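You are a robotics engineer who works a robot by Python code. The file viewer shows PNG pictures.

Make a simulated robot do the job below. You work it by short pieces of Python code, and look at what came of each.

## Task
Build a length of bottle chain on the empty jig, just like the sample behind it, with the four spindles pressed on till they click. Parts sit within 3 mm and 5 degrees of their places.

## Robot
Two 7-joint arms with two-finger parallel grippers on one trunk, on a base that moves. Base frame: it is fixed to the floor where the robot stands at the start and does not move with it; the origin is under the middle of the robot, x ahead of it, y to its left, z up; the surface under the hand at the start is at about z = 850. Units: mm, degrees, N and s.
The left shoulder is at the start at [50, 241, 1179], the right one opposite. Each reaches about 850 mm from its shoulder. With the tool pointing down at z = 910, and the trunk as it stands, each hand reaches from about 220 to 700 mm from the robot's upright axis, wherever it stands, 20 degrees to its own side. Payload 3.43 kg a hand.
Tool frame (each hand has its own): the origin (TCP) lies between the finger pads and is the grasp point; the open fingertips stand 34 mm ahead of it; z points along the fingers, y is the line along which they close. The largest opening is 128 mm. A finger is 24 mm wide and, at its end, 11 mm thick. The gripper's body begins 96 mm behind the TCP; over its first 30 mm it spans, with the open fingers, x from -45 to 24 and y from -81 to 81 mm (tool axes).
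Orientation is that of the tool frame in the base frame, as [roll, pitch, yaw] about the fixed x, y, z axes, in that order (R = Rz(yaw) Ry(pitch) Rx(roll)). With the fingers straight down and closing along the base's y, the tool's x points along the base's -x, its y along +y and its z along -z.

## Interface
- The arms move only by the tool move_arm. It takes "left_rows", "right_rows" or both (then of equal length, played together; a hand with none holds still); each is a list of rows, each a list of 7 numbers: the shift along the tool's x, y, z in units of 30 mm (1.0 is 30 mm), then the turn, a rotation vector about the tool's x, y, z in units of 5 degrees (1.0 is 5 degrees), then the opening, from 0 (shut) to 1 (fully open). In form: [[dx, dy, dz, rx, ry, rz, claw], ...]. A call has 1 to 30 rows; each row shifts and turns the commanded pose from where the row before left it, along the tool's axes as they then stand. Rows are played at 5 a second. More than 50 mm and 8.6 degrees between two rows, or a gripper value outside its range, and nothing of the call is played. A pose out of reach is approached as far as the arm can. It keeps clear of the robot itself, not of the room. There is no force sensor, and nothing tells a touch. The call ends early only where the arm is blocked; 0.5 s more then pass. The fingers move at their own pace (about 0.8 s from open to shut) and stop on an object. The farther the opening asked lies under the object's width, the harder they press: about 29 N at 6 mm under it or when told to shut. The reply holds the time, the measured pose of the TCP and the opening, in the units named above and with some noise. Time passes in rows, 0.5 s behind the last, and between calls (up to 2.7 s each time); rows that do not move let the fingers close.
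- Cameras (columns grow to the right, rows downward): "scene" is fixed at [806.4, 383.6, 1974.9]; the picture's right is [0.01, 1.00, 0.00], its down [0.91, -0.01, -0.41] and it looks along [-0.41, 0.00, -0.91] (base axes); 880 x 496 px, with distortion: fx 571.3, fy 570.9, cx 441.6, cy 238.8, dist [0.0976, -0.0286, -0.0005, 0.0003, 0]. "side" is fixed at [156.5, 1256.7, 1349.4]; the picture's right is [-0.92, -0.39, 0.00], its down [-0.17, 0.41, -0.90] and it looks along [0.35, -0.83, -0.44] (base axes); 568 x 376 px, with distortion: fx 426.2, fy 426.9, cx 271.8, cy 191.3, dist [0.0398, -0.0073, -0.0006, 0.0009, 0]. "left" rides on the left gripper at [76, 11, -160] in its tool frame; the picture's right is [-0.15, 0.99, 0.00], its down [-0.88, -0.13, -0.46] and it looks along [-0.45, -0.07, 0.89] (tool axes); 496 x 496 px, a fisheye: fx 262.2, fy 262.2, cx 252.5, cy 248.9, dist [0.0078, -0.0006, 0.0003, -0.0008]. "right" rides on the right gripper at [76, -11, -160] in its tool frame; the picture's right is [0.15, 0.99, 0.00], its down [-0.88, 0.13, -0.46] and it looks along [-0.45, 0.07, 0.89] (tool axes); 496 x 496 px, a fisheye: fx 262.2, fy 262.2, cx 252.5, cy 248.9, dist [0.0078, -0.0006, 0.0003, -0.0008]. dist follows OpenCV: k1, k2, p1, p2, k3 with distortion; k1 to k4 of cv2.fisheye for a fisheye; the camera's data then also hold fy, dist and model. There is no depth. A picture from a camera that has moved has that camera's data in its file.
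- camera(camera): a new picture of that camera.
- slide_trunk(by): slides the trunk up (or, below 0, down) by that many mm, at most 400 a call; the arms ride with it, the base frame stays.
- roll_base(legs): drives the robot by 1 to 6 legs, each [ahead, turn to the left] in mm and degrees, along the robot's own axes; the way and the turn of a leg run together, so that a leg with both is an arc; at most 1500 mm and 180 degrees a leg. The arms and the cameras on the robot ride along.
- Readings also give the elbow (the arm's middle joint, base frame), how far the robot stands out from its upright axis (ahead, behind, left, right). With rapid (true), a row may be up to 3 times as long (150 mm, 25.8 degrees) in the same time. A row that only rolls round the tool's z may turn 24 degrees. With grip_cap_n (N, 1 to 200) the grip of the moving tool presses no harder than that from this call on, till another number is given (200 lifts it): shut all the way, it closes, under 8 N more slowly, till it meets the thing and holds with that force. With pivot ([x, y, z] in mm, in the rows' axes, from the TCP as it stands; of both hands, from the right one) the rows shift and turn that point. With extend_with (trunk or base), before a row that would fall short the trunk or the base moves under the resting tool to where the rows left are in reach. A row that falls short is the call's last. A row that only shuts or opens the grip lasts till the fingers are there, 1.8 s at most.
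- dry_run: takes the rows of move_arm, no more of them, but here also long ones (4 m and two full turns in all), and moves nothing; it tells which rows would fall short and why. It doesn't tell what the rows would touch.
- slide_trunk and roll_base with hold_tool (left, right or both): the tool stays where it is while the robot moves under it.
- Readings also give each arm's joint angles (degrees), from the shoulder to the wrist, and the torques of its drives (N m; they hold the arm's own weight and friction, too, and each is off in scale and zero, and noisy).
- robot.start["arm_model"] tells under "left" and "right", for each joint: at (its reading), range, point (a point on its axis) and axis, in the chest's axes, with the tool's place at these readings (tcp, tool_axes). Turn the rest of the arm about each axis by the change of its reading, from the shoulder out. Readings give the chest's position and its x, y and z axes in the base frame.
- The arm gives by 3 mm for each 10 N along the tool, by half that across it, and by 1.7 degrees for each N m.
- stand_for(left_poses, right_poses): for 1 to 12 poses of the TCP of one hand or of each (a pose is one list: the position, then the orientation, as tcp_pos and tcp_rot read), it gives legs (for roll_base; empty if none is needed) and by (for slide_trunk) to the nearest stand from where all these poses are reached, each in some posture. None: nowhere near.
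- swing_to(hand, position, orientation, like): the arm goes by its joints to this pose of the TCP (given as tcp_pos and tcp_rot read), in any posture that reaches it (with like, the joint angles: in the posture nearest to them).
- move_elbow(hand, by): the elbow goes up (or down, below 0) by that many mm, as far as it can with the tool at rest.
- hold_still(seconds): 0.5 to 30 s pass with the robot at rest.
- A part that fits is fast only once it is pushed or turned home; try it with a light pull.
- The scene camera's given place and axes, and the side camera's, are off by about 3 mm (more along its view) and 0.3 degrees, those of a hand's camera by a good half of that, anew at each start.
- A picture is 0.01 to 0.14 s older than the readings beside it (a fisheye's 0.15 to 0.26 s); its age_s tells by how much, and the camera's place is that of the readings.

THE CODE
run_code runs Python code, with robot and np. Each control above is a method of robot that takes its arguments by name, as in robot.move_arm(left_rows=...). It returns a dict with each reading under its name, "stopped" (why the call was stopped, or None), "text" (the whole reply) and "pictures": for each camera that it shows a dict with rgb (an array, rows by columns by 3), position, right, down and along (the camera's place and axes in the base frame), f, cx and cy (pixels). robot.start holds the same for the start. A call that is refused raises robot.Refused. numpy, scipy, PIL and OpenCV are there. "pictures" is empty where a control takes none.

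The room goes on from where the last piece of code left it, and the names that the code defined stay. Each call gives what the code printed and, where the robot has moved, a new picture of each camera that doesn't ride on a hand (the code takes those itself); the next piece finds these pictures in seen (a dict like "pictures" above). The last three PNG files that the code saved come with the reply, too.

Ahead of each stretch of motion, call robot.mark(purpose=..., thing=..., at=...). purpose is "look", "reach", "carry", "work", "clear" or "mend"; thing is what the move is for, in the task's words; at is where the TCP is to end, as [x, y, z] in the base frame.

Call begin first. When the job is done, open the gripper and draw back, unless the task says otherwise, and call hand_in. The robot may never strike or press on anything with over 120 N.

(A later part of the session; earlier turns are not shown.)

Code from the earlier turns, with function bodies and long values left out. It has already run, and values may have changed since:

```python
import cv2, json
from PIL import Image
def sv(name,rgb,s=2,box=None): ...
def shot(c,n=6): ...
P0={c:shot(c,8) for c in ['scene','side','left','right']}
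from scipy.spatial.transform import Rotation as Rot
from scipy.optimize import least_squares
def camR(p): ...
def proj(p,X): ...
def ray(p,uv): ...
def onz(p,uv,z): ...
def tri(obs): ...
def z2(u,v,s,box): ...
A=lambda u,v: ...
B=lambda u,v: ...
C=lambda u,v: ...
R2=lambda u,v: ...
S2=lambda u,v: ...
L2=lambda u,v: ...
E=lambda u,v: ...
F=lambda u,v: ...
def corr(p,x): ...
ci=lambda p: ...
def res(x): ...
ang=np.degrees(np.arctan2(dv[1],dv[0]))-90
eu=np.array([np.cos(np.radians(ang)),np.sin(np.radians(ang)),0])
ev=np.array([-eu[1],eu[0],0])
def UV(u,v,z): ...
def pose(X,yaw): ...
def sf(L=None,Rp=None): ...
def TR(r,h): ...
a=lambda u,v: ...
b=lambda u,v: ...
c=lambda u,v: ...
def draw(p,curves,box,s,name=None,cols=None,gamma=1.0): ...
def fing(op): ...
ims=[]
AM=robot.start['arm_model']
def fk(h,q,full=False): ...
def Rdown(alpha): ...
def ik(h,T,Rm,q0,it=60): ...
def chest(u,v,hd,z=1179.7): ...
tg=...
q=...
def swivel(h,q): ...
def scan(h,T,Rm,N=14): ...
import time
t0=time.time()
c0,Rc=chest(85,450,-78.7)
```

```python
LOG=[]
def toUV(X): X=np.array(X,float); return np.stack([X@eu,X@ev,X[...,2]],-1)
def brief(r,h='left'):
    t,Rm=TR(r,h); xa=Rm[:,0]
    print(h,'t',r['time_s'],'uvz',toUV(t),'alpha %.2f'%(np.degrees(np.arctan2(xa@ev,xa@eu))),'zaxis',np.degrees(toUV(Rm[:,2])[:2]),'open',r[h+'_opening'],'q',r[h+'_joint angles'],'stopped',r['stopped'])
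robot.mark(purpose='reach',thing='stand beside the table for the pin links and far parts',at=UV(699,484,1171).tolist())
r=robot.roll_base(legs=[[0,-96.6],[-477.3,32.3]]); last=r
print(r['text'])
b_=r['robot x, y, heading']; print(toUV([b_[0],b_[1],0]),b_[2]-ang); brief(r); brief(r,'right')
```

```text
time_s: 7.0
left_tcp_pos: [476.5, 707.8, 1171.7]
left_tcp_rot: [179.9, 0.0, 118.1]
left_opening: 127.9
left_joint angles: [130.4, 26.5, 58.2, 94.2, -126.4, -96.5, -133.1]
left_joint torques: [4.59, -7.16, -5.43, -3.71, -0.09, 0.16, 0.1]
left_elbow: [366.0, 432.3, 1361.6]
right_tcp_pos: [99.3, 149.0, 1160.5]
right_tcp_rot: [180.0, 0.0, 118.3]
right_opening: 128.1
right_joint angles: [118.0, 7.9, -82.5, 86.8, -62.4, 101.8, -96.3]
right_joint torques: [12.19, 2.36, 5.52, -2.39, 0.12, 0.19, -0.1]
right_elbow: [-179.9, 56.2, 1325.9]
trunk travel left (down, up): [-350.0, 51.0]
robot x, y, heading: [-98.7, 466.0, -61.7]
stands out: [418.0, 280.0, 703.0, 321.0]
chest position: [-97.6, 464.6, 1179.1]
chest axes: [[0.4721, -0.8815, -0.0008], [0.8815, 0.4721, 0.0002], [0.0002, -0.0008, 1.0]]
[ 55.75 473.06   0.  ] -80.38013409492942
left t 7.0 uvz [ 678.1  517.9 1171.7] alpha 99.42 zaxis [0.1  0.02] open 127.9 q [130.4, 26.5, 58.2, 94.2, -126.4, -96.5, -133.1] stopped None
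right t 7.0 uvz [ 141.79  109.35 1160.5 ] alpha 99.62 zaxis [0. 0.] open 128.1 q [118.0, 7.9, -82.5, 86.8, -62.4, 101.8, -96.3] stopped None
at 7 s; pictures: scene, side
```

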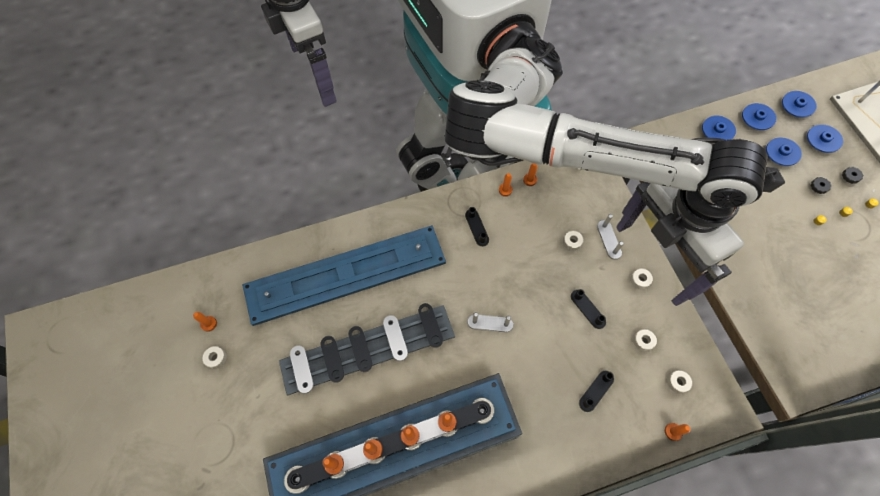

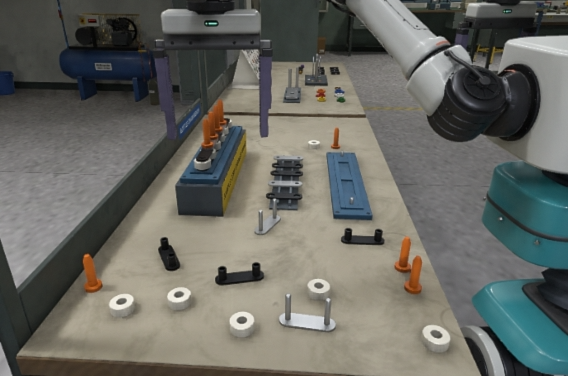

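```python
VIEWS=[]
def view(h,r,tag,n=6):
    p=shot(h,n); t,Rm=TR(r,h)
    p.update(hand=h,t=t,R=Rm,tag=tag,open=r[h+'_opening'],q=r[h+'_joint angles'],raw_pos=p['position'].copy(),raw_R=camR(p))
    VIEWS.append(p); return p
for h in ['left','right']:
    p=dict(P0[h]); t,Rm=TR(robot.start,h); p.update(hand=h,t=t,R=Rm,tag='start',open=128,q=robot.start[h+'_joint angles'],raw_pos=p['position'].copy(),raw_R=camR(p)); VIEWS.append(p)
pl=view('left',last,'B'); pr=view('right',last,'B')
for p in VIEWS: print(p['hand'],(p['position']-p['t'])@p['R'],np.round(camR(p)@p['R'],4).ravel().tolist())
sv('a.png',pl['rgb'],3); sv('b.png',pr['rgb'],2)
def rows_from(t0,R0,path,grips):
    rows=[]; t,Rm=np.array(t0,float),R0
    for (T,RR),g in zip(path,grips):
        d=Rm.T@(T-t); rv=Rot.from_matrix(Rm.T@RR).as_rotvec(degrees=True)
        rows.append([*map(float,d/30),*map(float,rv/5),float(g)]); t,Rm=T,RR
    return rows
t,Rm=TR(last,'left')
def lin(t0,R0,t1,R1,n):
    rv=Rot.from_matrix(R0.T@R1).as_rotvec()
    return [(t0+(t1-t0)*s,R0@Rot.from_rotvec(rv*s).as_matrix()) for s in np.arange(1,n+1)/n]
path=lin(t,Rm,UV(622,295,1000),Rdown(65),8); path+=lin(*path[-1],UV(622,295,885),Rdown(65),3); path+=lin(*path[-1],UV(622,295,1000),Rdown(65),3);path+=lin(*path[-1],UV(426,-15,960),Rdown(90),10)
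print(robot.dry_run(left_rows=rows_from(t,Rm,path,[1]*len(path)))['text'])
```

```text
left [  73.     11.03 -159.23] [-0.1488, 0.9889, 0.0008, -0.8815, -0.1323, -0.4533, -0.4481, -0.0682, 0.8914]
right [  74.6   -12.22 -161.32] [0.1472, 0.9891, 0.0001, -0.8805, 0.1311, -0.4555, -0.4505, 0.0669, 0.8902]
left [  74.22   13.72 -160.08] [-0.1456, 0.9893, 0.0026, -0.8815, -0.1286, -0.4542, -0.4491, -0.0684, 0.8909]
right [  74.73  -12.23 -160.5 ] [0.1451, 0.9894, -0.0012, -0.8808, 0.1286, -0.4557, -0.4507, 0.0672, 0.8901]
left hand would fall short: row 24 (row 24: the arm would meet the robot's body; short by 35.0 mm and 2.0 degrees; another posture of the arm reaches the last pose; with extend_with the robot looks for a place from which the rows are in reach)
at 7 s; pictures: scene, side, a.png, b.png
```

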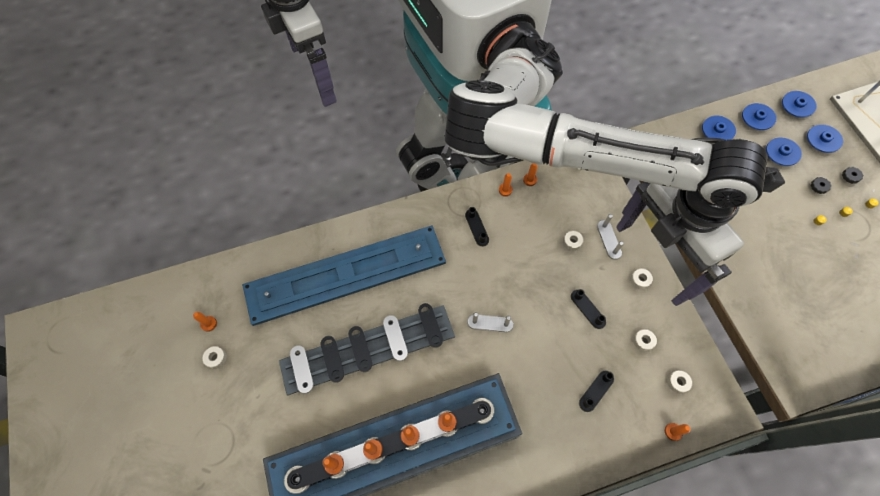

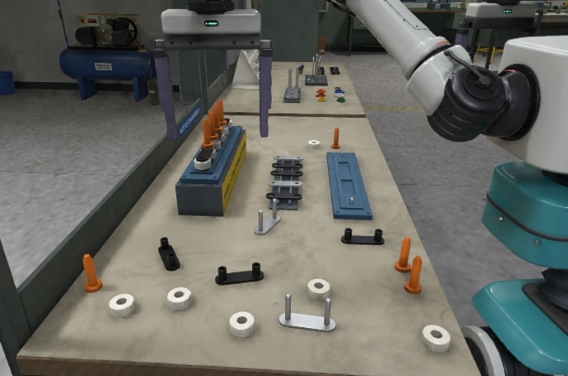

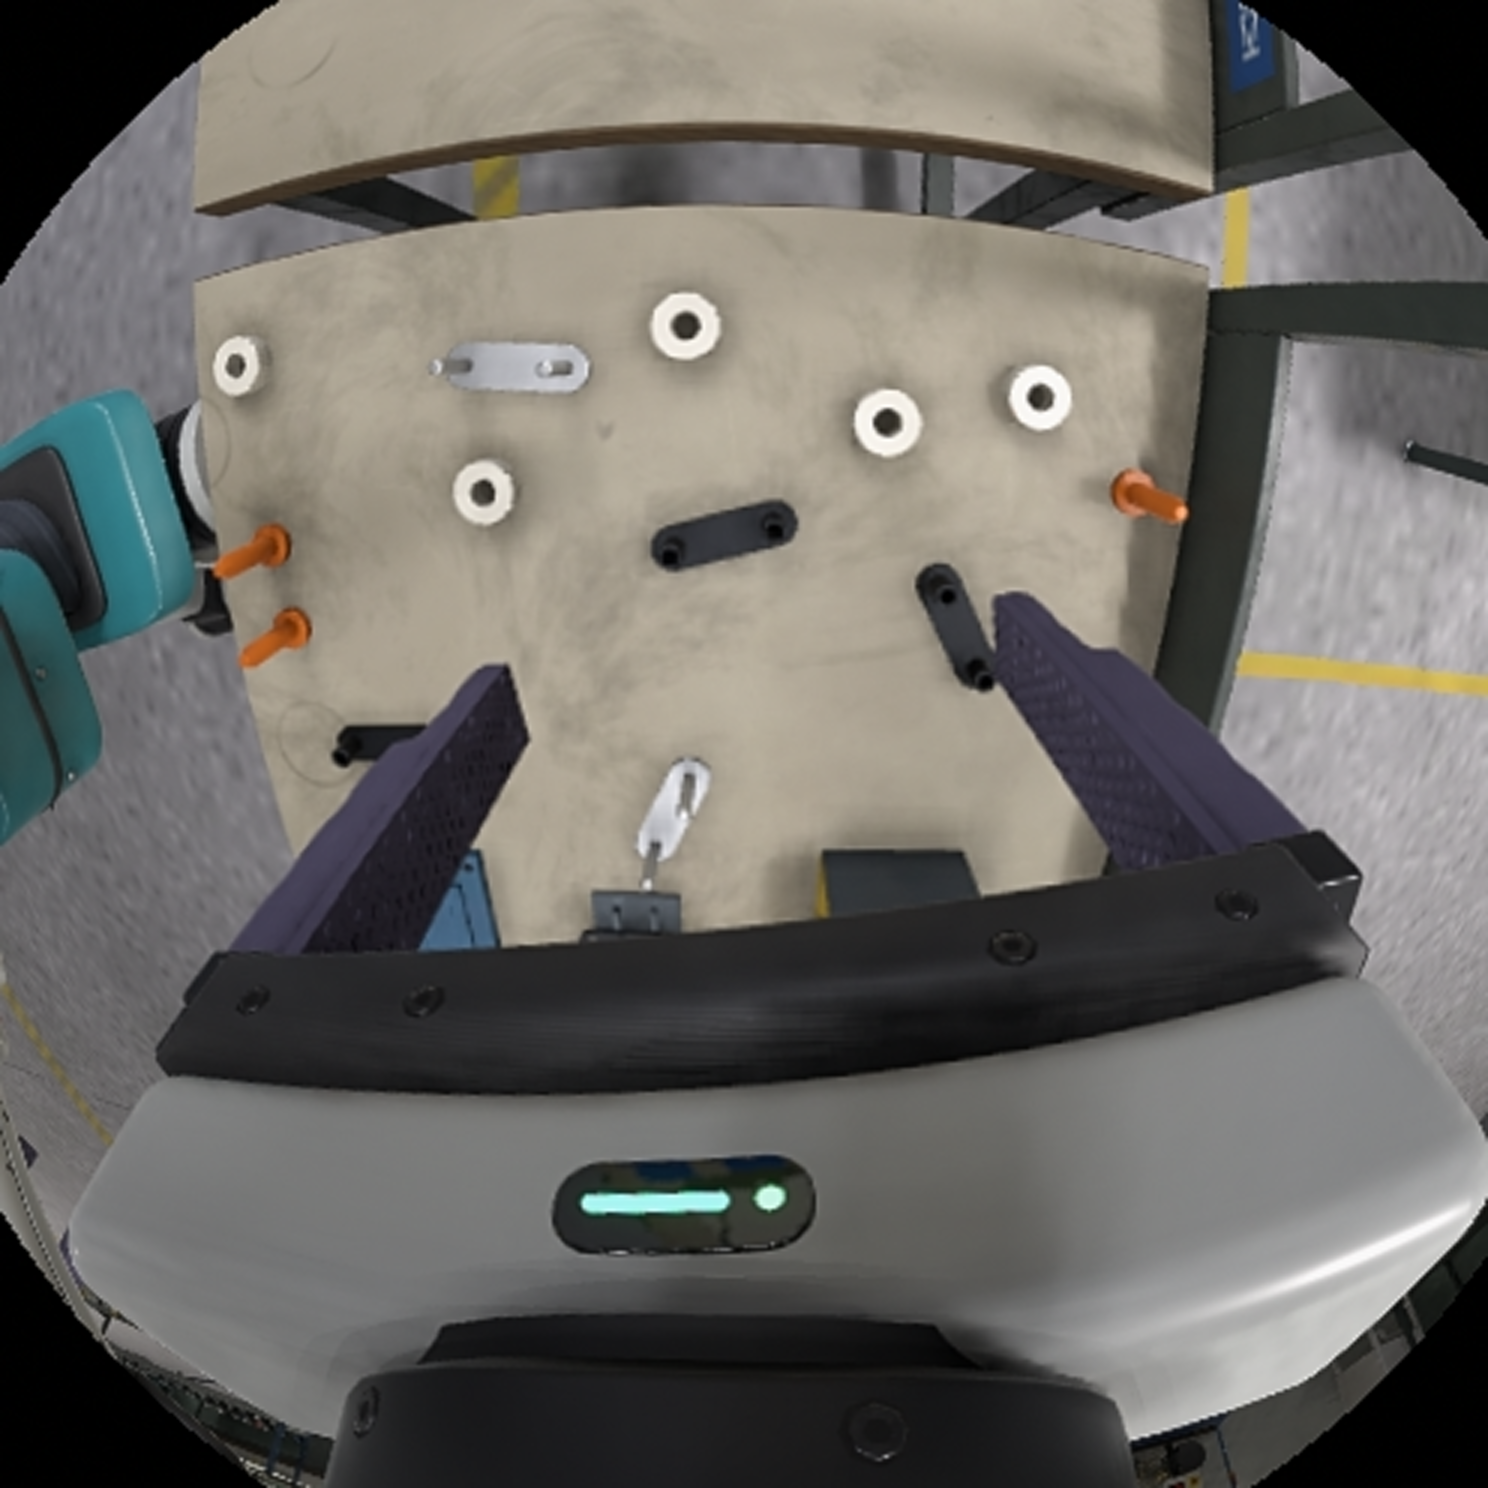

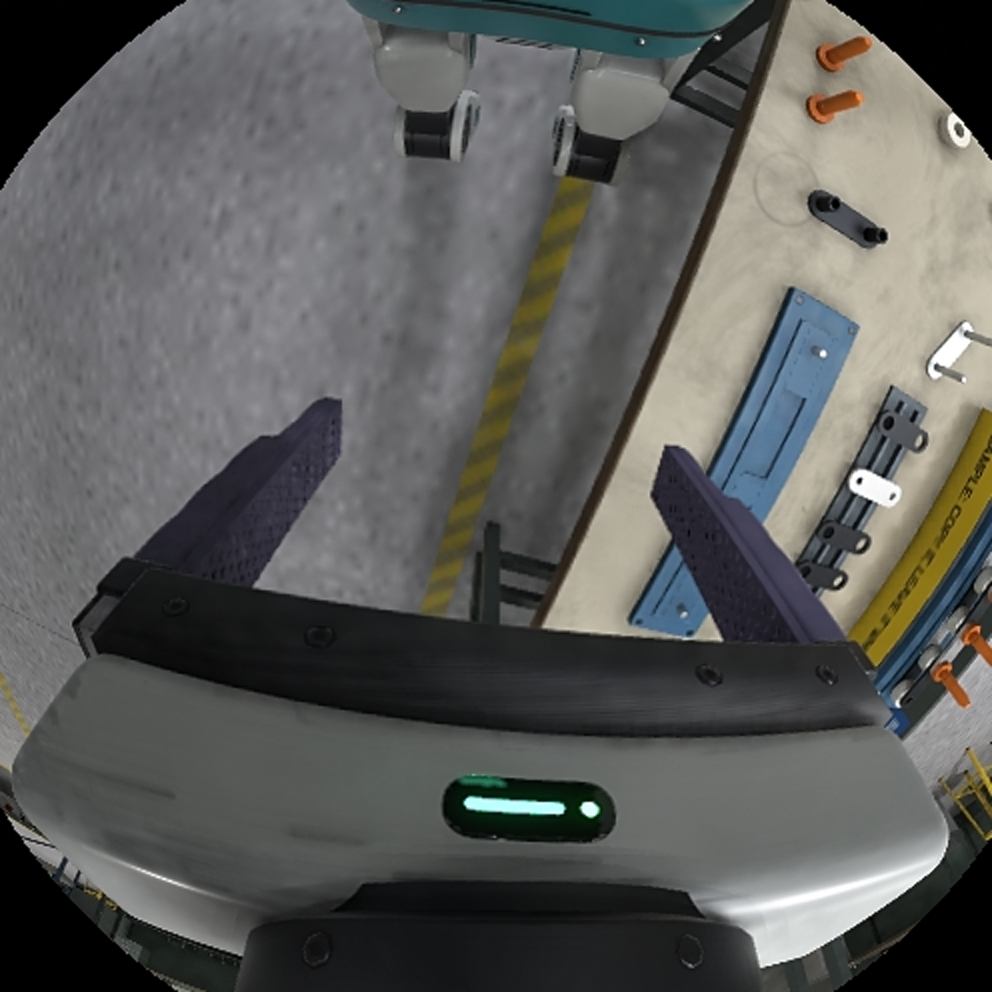

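```python
def chest_r(r): return np.array(r['chest position'],float),np.array(r['chest axes'],float).T
c0,Rc=chest_r(last)
print(Rc, toUV(c0+Rc@fk('left',last['left_joint angles'])[0]))
for z in (1080,):
    T=Rc.T@(UV(615,305,z)-c0); Rm=Rc.T@Rdown(-25)
    sols=scan('left',T,Rm,20)
    for o in sols: print(*o)
qa=np.array(last['left_joint angles']); qb=[o[1] for o in sols if o[1][5]>0 and o[1][2]<0][1]
for s in np.linspace(0,1,11):
    t,r_,pts,axs=fk('left',qa+(qb-qa)*s,True); print(round(s,1),toUV(c0+Rc@t).round(),toUV(Rc@r_[:,2]),toUV(c0+Rc@pts[3]).round())
```

```text
[[ 0.47  0.88  0.  ]
 [-0.88  0.47 -0.  ]
 [-0.    0.    1.  ]] [ 679.71  516.93 1171.67]
105 [ 88. 106. -62. 112. -79. 114.  64.]
105 [  88.  106.  -62.  112.  101. -114. -116.]
96 [ 68. 110. -48. 112. -75. 106.  62.]
96 [  68.  110.  -48.  112.  105. -106. -118.]
-86 [105.  -3.  75. 112.  70.  98. -56.]
-86 [ 105.   -3.   75.  112. -110.  -98.  124.]
-65 [122.  -6.  89. 112.  58.  82. -49.]
-65 [ 122.   -6.   89.  112. -122.  -82.  131.]
-44 [139.  -4. 103. 112.  44.  69. -37.]
-44 [ 139.   -4.  103.  112. -136.  -69.  143.]
-21 [157.   2. 116. 112.  23.  58. -19.]
-21 [157.   2. 116. 112.  23.  58. -19.]
0.0 [ 680.  517. 1172.] [-0.  0. -1.] [ 487.  291. 1362.]
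0.1 [ 704.  658. 1214.] [ 0.2   0.45 -0.87] [ 521.  300. 1328.]
0.2 [ 679.  768. 1330.] [ 0.22  0.85 -0.48] [ 551.  316. 1295.]
0.3 [ 618.  793. 1491.] [0.09 0.99 0.1 ] [ 575.  339. 1264.]
0.4 [ 548.  708. 1643.] [-0.1   0.76  0.65] [ 593.  368. 1238.]
0.5 [ 501.  532. 1726.] [-0.23  0.2   0.95] [ 605.  402. 1217.]
0.6 [ 494.  325. 1701.] [-0.23 -0.45  0.86] [ 611.  440. 1203.]
0.7 [ 525.  163. 1568.] [-0.12 -0.91  0.4 ] [ 612.  479. 1196.]
0.8 [ 572.  105. 1375.] [ 0.01 -0.97 -0.24] [ 607.  519. 1198.]
0.9 [ 609.  163. 1192.] [ 0.08 -0.61 -0.79] [ 597.  556. 1208.]
1.0 [ 615.  303. 1080.] [ 0.01 -0.01 -1.  ] [ 581.  590. 1226.]
at 7 s; pictures: none, as the robot has not moved
```

```python
def iksw(h,T,Rm,sw,q0):
    lo,hi=np.array(AM[h]['range']).T
    def f(q):
        t,r_=fk(h,q); return np.r_[t-T,Rot.from_matrix(Rm@r_.T).as_rotvec()*300,(swivel(h,q)-sw)*.02]
    s=least_squares(f,np.clip(q0,lo+.1,hi-.1),bounds=(lo,hi),max_nfev=40)
    return s.x,np.linalg.norm(s.fun[:6])
def Rlean(al,lean): return Rdown(al)@Rot.from_euler('y',lean,degrees=True).as_matrix()
tg=[('pA',622,295,905,-25,0),('j23',426,-15,918,0,0),('pB',532,602,905,84,0),('b2',658,494,890,105,0),('b3',810,439,890,29,0),('r2',512,525,887,90,0),('r3',636,621,887,90,0),('r4',752,568,887,90,0),('r5',844,592,887,90,0),('j6',426,207.4,910,90,0),('i2',590,35,901,180,0),('s3',920,538,895,180,-12)]
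def arcend(u,v,hd,L,th):
    ch=L*np.sinc(th/360); m=np.radians(hd+th/2); return u+ch*np.cos(m),v+ch*np.sin(m),hd+th
for L,th in [(0,20),(30,22),(40,26),(60,32)]:
    st=arcend(56.5,472.5,-80.5,L,th); c0,Rc=chest(*st); print((L,th),np.round(st,1),toUV(c0+Rc@[50,241,0]))
    for n,u,v,z,al,le in tg:
        T=Rc.T@(UV(u,v,z)-c0); Rm=Rc.T@Rlean(al,le)
        q,e=iksw('left',T,Rm,80,np.array([80,90,-90,100,90,-85,0.]))
        print('   ',n,q.round(0),round(e,1),round(swivel('left',q)))
```

```text
(0, 20) [ 56.5 472.5 -60.5] [ 290.88  547.66 1179.7 ]
    pA [ 103.   71. -113.  101.   92.  -79. -116.] 0.0 80
    j23 [  91.    6. -100.   45.   98.  -84.  -81.] 0.0 80
    pB [ 83. 140. -97. 139.  85. -78. -36.] 0.0 80
    b2 [ 78. 106. -91. 112.  88. -77.  -9.] 0.0 80
    b3 [  92.   81. -104.   66.   95.  -80. -105.] 0.0 80
    r2 [  82.  122. -101.  143.   79.  -77.   -7.] 0.0 80
    r3 [ 85. 128. -99. 116.  87. -77. -41.] 0.0 80
    r4 [ 84. 106. -96.  88.  92. -78. -47.] 0.0 80
    r5 [  99.   92. -111.   56.   97.  -80.  -66.] 0.0 79
    j6 [  95.   47. -103.  114.   90.  -80.   37.] 0.0 82
    i2 [  89.   17. -100.   34.   98.  -83.   77.] 0.0 80
    s3 [ 82.  80. -93.  43.  92. -70.  24.] 0.0 80
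(30, 22) [ 66.9 444.6 -58.5] [ 298.55  527.86 1179.7 ]
    pA [ 101.   73. -110.  106.   90.  -80. -115.] 0.0 82
    j23 [  92.    9. -100.   56.   98.  -83.  -75.] 0.0 80
    pB [ 83. 143. -98. 140.  84. -78. -40.] 0.0 80
    b2 [ 79. 108. -92. 114.  88. -77. -10.] 0.0 80
    b3 [  95.   83. -107.   70.   95.  -79. -105.] 0.0 80
    r2 [  87.  126. -104.  144.   78.  -79.  -13.] 4.7 83
    r3 [ 85. 130. -99. 117.  87. -77. -45.] 0.0 80
    r4 [ 84. 107. -96.  90.  92. -78. -49.] 0.0 80
    r5 [  94.   93. -106.   58.   96.  -80.  -67.] 0.0 80
    j6 [  96.   47. -103.  118.   89.  -80.   39.] 0.0 82
    i2 [  90.   22. -101.   48.   97.  -82.   84.] 0.0 80
    s3 [ 82.  82. -94.  47.  92. -70.  24.] 0.0 80
(40, 26) [ 71.7 435.9 -54.5] [ 296.91  535.1  1179.7 ]
    pA [ 101.   68. -111.  104.   92.  -79. -115.] 0.0 80
    j23 [  92.    3. -100.   52.   98.  -83.  -77.] 0.0 80
    pB [ 82. 137. -97. 140.  84. -78. -38.] 0.0 80
    b2 [ 75. 103. -88. 114.  88. -77.  -9.] 0.0 80
    b3 [  93.   77. -104.   69.   95.  -80. -105.] 0.0 80
    r2 [  87.  120. -104.  144.   78.  -80.  -11.] 3.3 83
    r3 [ 84. 125. -99. 117.  87. -77. -43.] 0.0 80
    r4 [ 81. 102. -94.  90.  92. -78. -48.] 0.0 80
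    r5 [ 74.  88. -85.  58.  96. -80. -66.] 0.0 80
    j6 [  97.   42. -105.  117.   90.  -79.   39.] 0.0 80
    i2 [  90.   16. -101.   44.   98.  -82.   82.] 0.0 80
    s3 [ 85.  77. -96.  46.  92. -70.  24.] 0.0 80
(60, 32) [ 82.  419.  -48.5] [ 295.63  541.29 1179.7 ]
    pA [  99.   61. -109.  103.   92.  -78. -115.] 0.0 79
    j23 [  92.   -5. -100.   49.   98.  -83.  -79.] 0.0 80
    pB [ 81. 130. -95. 140.  84. -78. -37.] 0.0 80
    b2 [ 63.  96. -76. 113.  88. -78.  -9.] 0.0 81
    b3 [  92.   70. -103.   68.   95.  -79. -105.] 0.0 80
    r2 [  87.  113. -103.  144.   78.  -80.   -9.] 2.0 83
    r3 [ 83. 118. -97. 117.  87. -77. -42.] 0.0 80
    r4 [ 71.  95. -83.  90.  92. -78. -47.] 0.0 80
    r5 [ 87.  82. -98.  58.  96. -80. -66.] 0.0 80
    j6 [  96.   35. -104.  115.   91.  -79.   38.] 0.0 80
    i2 [  89.    8. -101.   40.   98.  -83.   80.] 0.0 80
    s3 [ 87.  70. -98.  46.  92. -70.  25.] 0.0 80
at 7 s; pictures: none, as the robot has not moved
```

```python
st=arcend(56.5,472.5,-80.5,36,26); c0,Rc=chest(*st)
qa=np.array(last['left_joint angles'])
for n,u,v,z,al in [('pA',615,305,1060,-25),('pA',615,305,1060,155),('pB',540,600,1040,84)]:
  for sw in (80,100):
    qb,e=iksw('left',Rc.T@(UV(u,v,z)-c0),Rc.T@Rdown(al),sw,np.array([80,90,-90,100,90,-85,0.])); print(n,qb.round(),e)
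    P_=np.array([toUV(c0+Rc@fk('left',qa+(qb-qa)*s)[0]) for s in np.linspace(0,1,11)])
    d=P_[-1]-P_[0]; s=np.clip((P_-P_[0])@d/(d@d),0,1); print(np.linalg.norm(P_-P_[0]-s[:,None]*d,axis=1).round(),P_[:,2].min(),P_[:,0].max())
print(P_)
```

```text
pA [ 115.   67. -100.  103.  102. -101. -115.] 0.024296558871630274
[  0.  96. 211. 330. 436. 516. 530. 459. 322. 157.   0.] 1059.999738820146 713.389955768317
pA [  98.   67.  -78.  103.   97. -108. -114.] 3.319769425052916e-13
[  0.  84. 186. 292. 390. 467. 485. 427. 304. 150.   0.] 1060.0 737.8385744068232
pA [ 124.   66. -112.  103.  105.  -97.   64.] 0.008097979370471721
[  0. 103. 226. 352. 463. 544. 553. 475. 329. 160.   0.] 1060.0005678578484 704.5823567565053
pA [  98.   67.  -78.  103.   97. -108.   66.] 6.216146684431732e-13
[  0.  84. 186. 292. 390. 467. 485. 427. 304. 150.   0.] 1060.0 737.8163727156827
pB [ 68. 141. -60. 135. 113. -88. -43.] 9.379385721874455e-06
[  0.  81. 179. 279. 358. 401. 395. 342. 256. 136.   0.] 1040.000002926357 737.6353105287153
pB [  90.  132.  -67.  135.  107. -106.  -36.] 1.1145963255941518e-12
[  0.  73. 165. 258. 334. 374. 368. 316. 236. 131.   0.] 1040.0000000000005 723.7677386353072
[[ 610.44  753.81 1172.2 ]
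 [ 622.54  823.76 1190.69]
 [ 615.78  897.03 1253.82]
 [ 595.63  936.8  1354.03]
 [ 585.04  915.48 1463.12]
 [ 605.95  834.46 1537.07]
 [ 658.08  725.8  1535.75]
 [ 711.95  633.77 1446.65]
 [ 723.77  587.93 1296.61]
 [ 663.96  586.2  1141.73]
 [ 540.    600.   1040.  ]]
at 7 s; pictures: none, as the robot has not moved
```

```python
robot.mark(purpose='reach',thing='stand for the pin links and far parts',at=UV(610,754,1172).tolist())
r=robot.roll_base(legs=[[36,26]],hold_tool='right'); last=r
print(r['text'])
b_=r['robot x, y, heading']; print(toUV([b_[0],b_[1],0]),b_[2]-ang); brief(r); brief(r,'right')
c0,Rc=chest_r(r); SH={'left':c0+Rc@[50,241,0],'right':c0+Rc@[50,-241,0]}; print(toUV(SH['left']))
pl=view('left',last,'B2'); pr=view('right',last,'B2')
qa=np.array(last['left_joint angles'])
for n,u,v,z,al in [('pA',615,305,1060,-25),('j23',430,-10,1060,0),('pB',540,600,1040,84),('far',850,600,1100,90),('far2',780,830,1150,125)]:
  for sw in (80,110,140):
    qb,e=iksw('left',Rc.T@(UV(u,v,z)-c0),Rc.T@Rdown(al),sw,np.array([80,90,-90,100,90,-85,0.]))
    P_=np.array([toUV(c0+Rc@fk('left',qa+(qb-qa)*s)[0]) for s in np.linspace(0,1,11)])
    d=P_[-1]-P_[0]; s=np.clip((P_-P_[0])@d/(d@d),0,1); print(n,qb.round(),round(e,1),np.linalg.norm(P_-P_[0]-s[:,None]*d,axis=1).round().max(),P_[:,2].min().round(),P_[:,0].max().round())
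```

```text
time_s: 11.5
left_tcp_pos: [335.7, 910.2, 1170.5]
left_tcp_rot: [-179.9, 0.2, 144.6]
left_opening: 127.9
left_joint angles: [130.5, 26.8, 57.9, 94.0, -126.3, -96.8, -133.0]
left_joint torques: [4.89, -6.98, -5.46, -3.53, -0.01, 0.09, 0.08]
left_elbow: [359.7, 614.0, 1360.3]
right_tcp_pos: [100.8, 149.8, 1159.9]
right_tcp_rot: [-180.0, 0.3, 118.4]
right_opening: 128.1
right_joint angles: [122.6, 38.6, -81.3, 116.4, -53.7, 103.0, -70.0]
right_joint torques: [9.99, -1.68, 4.47, -3.32, 0.02, 0.18, -0.1]
right_elbow: [-104.4, -55.6, 1318.0]
trunk travel left (down, up): [-349.0, 52.0]
robot x, y, heading: [-75.2, 440.0, -35.5]
stands out: [360.0, 280.0, 704.0, 481.0]
chest position: [-74.4, 438.5, 1178.7]
chest axes: [[0.8119, -0.5838, -0.0001], [0.5838, 0.8119, -0.0002], [0.0001, 0.0001, 1.0]]
[ 69.69 440.91   0.  ] -54.180134094929414
left t 11.5 uvz [ 609.54  754.73 1170.5 ] alpha 125.92 zaxis [ 0.04 -0.22] open 127.9 q [130.5, 26.8, 57.9, 94.0, -126.3, -96.8, -133.0] stopped None
right t 11.5 uvz [ 143.47  109.62 1159.9 ] alpha 99.72 zaxis [ 0.05 -0.3 ] open 128.1 q [122.6, 38.6, -81.3, 116.4, -53.7, 103.0, -70.0] stopped None
[ 295.03  538.87 1178.65]
pA [ 118.   67. -103.  102.  103. -100. -115.] 0.0 535.0 1060.0 711.0
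pA [  82.   65.  -58.  102.   92. -115. -113.] 0.0 439.0 1060.0 766.0
pA [  82.   65.  -58.  102.   92. -115. -113.] 0.0 439.0 1060.0 766.0
j23 [105.   1. -95.  46. 104. -97. -81.] 0.0 561.0 1060.0 745.0
j23 [  93.   -1.  -67.   46.   76. -109.  -81.] 0.0 506.0 1060.0 772.0
j23 [  89.   -3.  -57.   46.   65. -113.  -82.] 0.1 482.0 1060.0 783.0
pB [ 67. 140. -59. 135. 113. -89. -43.] 0.0 399.0 1040.0 737.0
pB [ 103.  129.  -72.  135.  104. -115.  -34.] 0.0 360.0 1040.0 714.0
pB [ 103.  129.  -72.  135.  104. -115.  -34.] 0.0 360.0 1040.0 714.0
far [ 144.   77. -127.   44.   86. -109.  -73.] 0.0 454.0 1100.0 898.0
far [ 130.   79. -104.   44.   77. -112.  -73.] 0.0 411.0 1100.0 900.0
far [ 116.   79.  -84.   44.   70. -115.  -74.] 0.0 372.0 1100.0 902.0
far2 [  22.  114.  -29.   27.  105. -107.  -72.] 0.0 172.0 1099.0 917.0
far2 [  28.  107.   -5.   27.   75. -114.  -72.] 0.0 121.0 1122.0 888.0
far2 [  29.  106.   -2.   27.   72. -115.  -72.] 0.0 115.0 1123.0 884.0
at 11 s; pictures: scene, side
```

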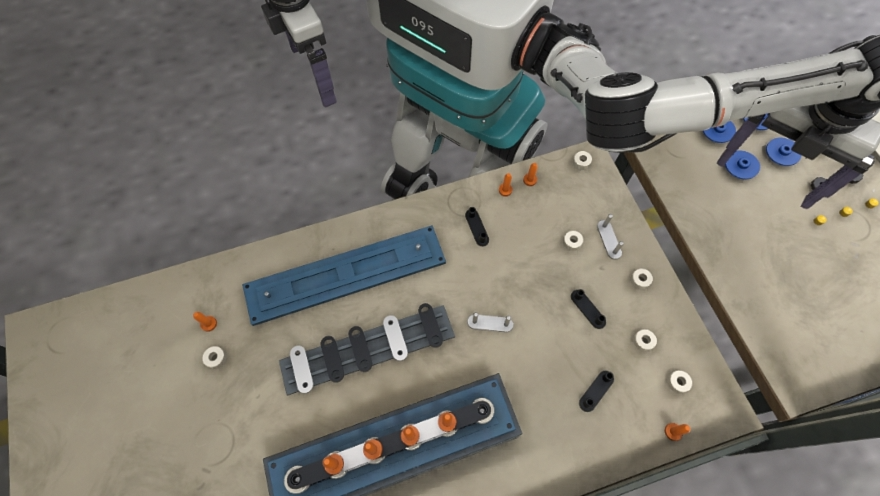

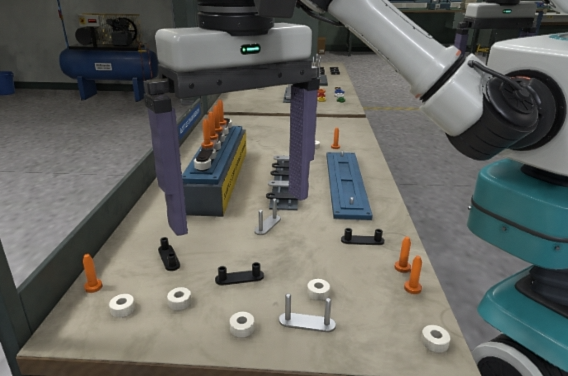

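```python
CMD={'right':None,'left':None}
T=UV(612,310,1060); Rm=Rdown(-25)
robot.mark(purpose='reach',thing='first pin link',at=T.tolist())
try:
    r=robot.swing_to(hand='left',position=T.tolist(),orientation=Rot.from_matrix(Rm).as_euler('xyz',degrees=True).tolist(),like=[101,68,-111,104,92,-79,-115]); last=r
    CMD['left']=(T,Rm); print(r['text']); brief(r)
except robot.Refused as e: print('REF',e)
```

```text
REF it found no way there; nothing moved
at 11 s; pictures: scene, side
```

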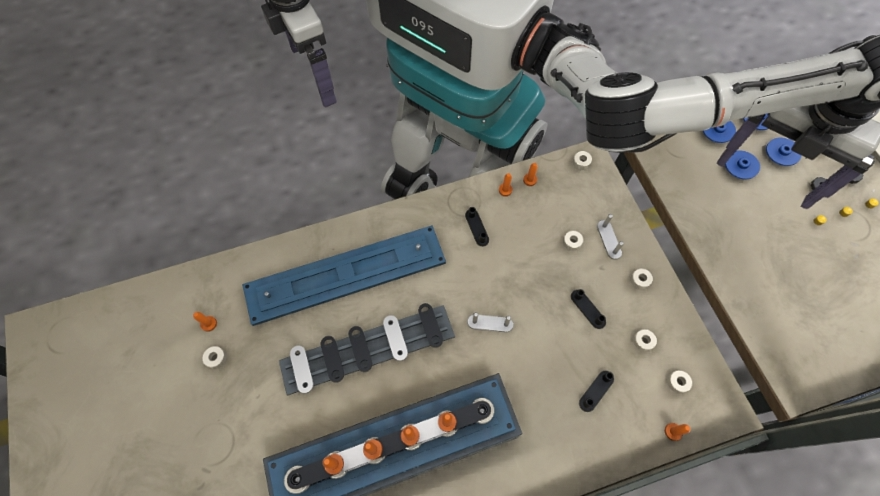

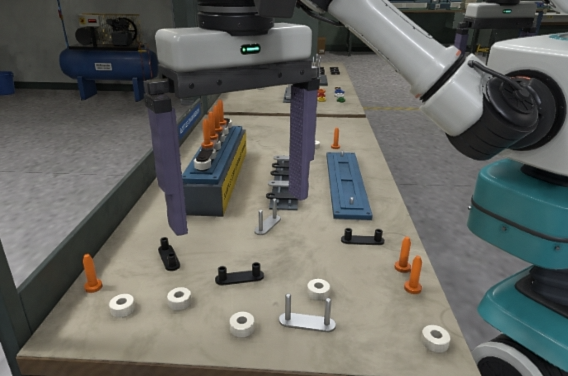

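```python
from scipy.optimize import minimize
lo,hi=np.array(AM['left']['range']).T
qb,e=iksw('left',Rc.T@(UV(612,310,1060)-c0),Rc.T@Rdown(-25),95,np.array([80,90,-90,100,90,-85,0.]))
def seg(q0,q1,n=9):
    F_=[fk('left',q0+(q1-q0)*s,True) for s in np.linspace(0,1,n)]
    P_=np.array([toUV(c0+Rc@f[0]) for f in F_]); Z=np.array([toUV(Rc@f[1][:,2]) for f in F_]); El=np.array([toUV(c0+Rc@f[2][3]) for f in F_])
    d=P_[-1]-P_[0]; s=np.clip((P_-P_[0])@d/(d@d),0,1)
    return P_,Z,El,np.linalg.norm(P_-P_[0]-s[:,None]*d,axis=1).max(),min(P_[0,2],P_[-1,2])-P_[:,2].min()
def cost(qm):
    c=0
    for a_,b_ in ((qa,qm),(qm,qb)):
        P_,Z,El,dev,sink=seg(a_,b_,7)
        c+=np.linalg.norm(np.diff(P_,axis=0),axis=1).sum()+150*np.linalg.norm(np.diff(Z,axis=0),axis=1).sum()
        c+=10*max(0,dev-140)+20*max(0,sink-20)+10*max(0,(P_+34*Z)[:,0].max()-850)+10*max(0,1060-El[:,2].min())+10*max(0,1050-P_[:,2].min())
    return c
best=[]
for q0 in [np.array([100,60,0,60,0,-113,-100.]),np.array([40,100,0,40,60,-113,-80.]),np.array([100,70,-20,50,20,-113,-100.]),np.array([90,50,10,70,-10,-113,-120.])]:
    s=minimize(cost,q0,method='Powell',bounds=list(zip(lo+4,hi-4)),options=dict(maxfev=700,xtol=.5))
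    print(s.fun,s.x.round()); best.append((s.fun,s.x))
qm=min(best,key=lambda x:x[0])[1]
for a_,b_ in ((qa,qm),(qm,qb)):
    P_,Z,El,dev,sink=seg(a_,b_); print(np.c_[P_,Z,El].round(2),dev,sink)
print(swivel('left',qm))
```

```text
code18:19: OptimizeWarning: Initial guess is not within the specified bounds
  s=minimize(cost,q0,method='Powell',bounds=list(zip(lo+4,hi-4)),options=dict(maxfev=700,xtol=.5))
1654.6560225016437 [ 130.   36.    1.   53.  -11. -111. -156.]
1348.5238035885195 [  39.  117.    4.   48.   62. -111. -167.]
3946.5295995598367 [ 147.   52.  -20.   38.   16.  -30. -167.]
1621.6883945351926 [ 123.   26.    6.   53.  -33. -111. -167.]
[[ 609.15  755.59 1171.73    0.     -0.     -1.    536.19  468.42 1361.43]
 [ 672.33  809.39 1180.32    0.2     0.16   -0.97  576.18  495.5  1303.61]
 [ 725.68  858.7  1207.81    0.36    0.32   -0.88  597.34  535.88 1250.42]
 [ 770.52  888.83 1242.48    0.49    0.42   -0.77  600.61  585.89 1209.81]
 [ 805.71  897.26 1269.76    0.57    0.44   -0.69  588.78  639.83 1187.76]
 [ 826.5   891.3  1282.39    0.61    0.4    -0.68  565.97  690.8  1187.42]
 [ 828.33  879.69 1285.01    0.59    0.34   -0.73  536.91  731.65 1208.64]
 [ 811.49  865.09 1290.06    0.51    0.27   -0.81  506.23  756.01 1248.03]
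 [ 782.56  842.57 1309.05    0.42    0.21   -0.88  477.73  759.26 1299.52]] 76.1478172188724 0.0
[[ 782.56  842.57 1309.05    0.42    0.21   -0.88  477.73  759.26 1299.52]
 [ 809.1   795.87 1247.05    0.37    0.13   -0.92  494.47  760.71 1265.7 ]
 [ 826.73  728.71 1191.22    0.32    0.05   -0.95  512.68  753.26 1235.51]
 [ 830.17  646.54 1145.55    0.26   -0.03   -0.97  531.55  737.83 1210.88]
 [ 815.88  557.44 1112.      0.19   -0.09   -0.98  550.08  715.78 1193.39]
 [ 782.99  470.92 1089.99    0.12   -0.12   -0.99  567.17  688.8  1184.1 ]
 [ 733.94  396.36 1076.64    0.05   -0.12   -0.99  581.68  658.76 1183.55]
 [ 674.33  341.25 1067.88    0.01   -0.08   -1.    592.55  627.6  1191.69]
 [ 612.02  310.   1059.94    0.     -0.     -1.    598.83  597.21 1207.97]] 139.67781919513783 0.0
127.06566523853613
at 11 s; pictures: none, as the robot has not moved
```

```python
qm=np.array([42,115,0,52,64,-110,-125.])
for a_,b_ in ((qa,qm),(qm,qb)):
    P_,Z,El,dev,sink=seg(a_,b_); print(P_.max(0),dev,sink)
t,r_=fk('left',qm); Tm=c0+Rc@t; Rmid=Rc@r_
T=UV(612,310,1060); Rm=Rdown(-25)
robot.mark(purpose='reach',thing='first pin link',at=T.tolist())
try:
    r=robot.swing_to(hand='left',position=Tm.tolist(),orientation=Rot.from_matrix(Rmid).as_euler('xyz',degrees=True).tolist(),like=qm.tolist()); last=r
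    CMD['left']=(Tm,Rmid); brief(r)
    r=robot.swing_to(hand='left',position=T.tolist(),orientation=Rot.from_matrix(Rm).as_euler('xyz',degrees=True).tolist(),like=qb.tolist()); last=r
    CMD['left']=(T,Rm); print(r['text']); brief(r)
    p=view('left',r,'pA_hi'); sv('a.png',p['rgb'],3)
except robot.Refused as e: print('REF',e)
```

```text
[ 838.72  888.91 1298.95] 73.61110769073166 0.0
[ 828.88  824.03 1293.87] 128.98445076663603 0.0
left t 16.6 uvz [ 794.17  824.05 1294.1 ] alpha 64.52 zaxis [24.55 11.25] open 127.9 q [40.5, 121.7, -12.5, 52.0, 78.4, -103.5, -122.9] stopped None
time_s: 19.1
left_tcp_pos: [481.3, 490.1, 1059.8]
left_tcp_rot: [-179.8, -0.2, -6.4]
left_opening: 127.9
left_joint angles: [101.6, 68.2, -82.0, 103.9, 98.7, -107.2, -113.5]
left_joint torques: [9.94, -0.96, 5.73, -1.16, 0.06, 0.16, 0.02]
left_elbow: [377.3, 754.9, 1205.5]
right_tcp_pos: [100.9, 149.8, 1160.2]
right_tcp_rot: [-180.0, 0.3, 118.4]
right_opening: 128.1
right_joint angles: [122.1, 38.3, -80.4, 115.9, -53.7, 103.7, -69.8]
right_joint torques: [10.11, -1.52, 4.6, -2.62, -0.06, 0.1, -0.04]
right_elbow: [-102.4, -55.3, 1311.4]
trunk travel left (down, up): [-349.0, 52.0]
robot x, y, heading: [-75.2, 440.0, -35.5]
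stands out: [515.0, 280.0, 585.0, 480.0]
chest position: [-73.8, 437.3, 1174.7]
chest axes: [[0.812, -0.5837, 0.0001], [0.5837, 0.812, -0.0001], [0.0, 0.0001, 1.0]]
left t 19.1 uvz [ 612.92  310.13 1059.8 ] alpha -25.08 zaxis [0.27 0.1 ] open 127.9 q [101.6, 68.2, -82.0, 103.9, 98.7, -107.2, -113.5] stopped None
at 19 s; pictures: scene, side, a.png
```

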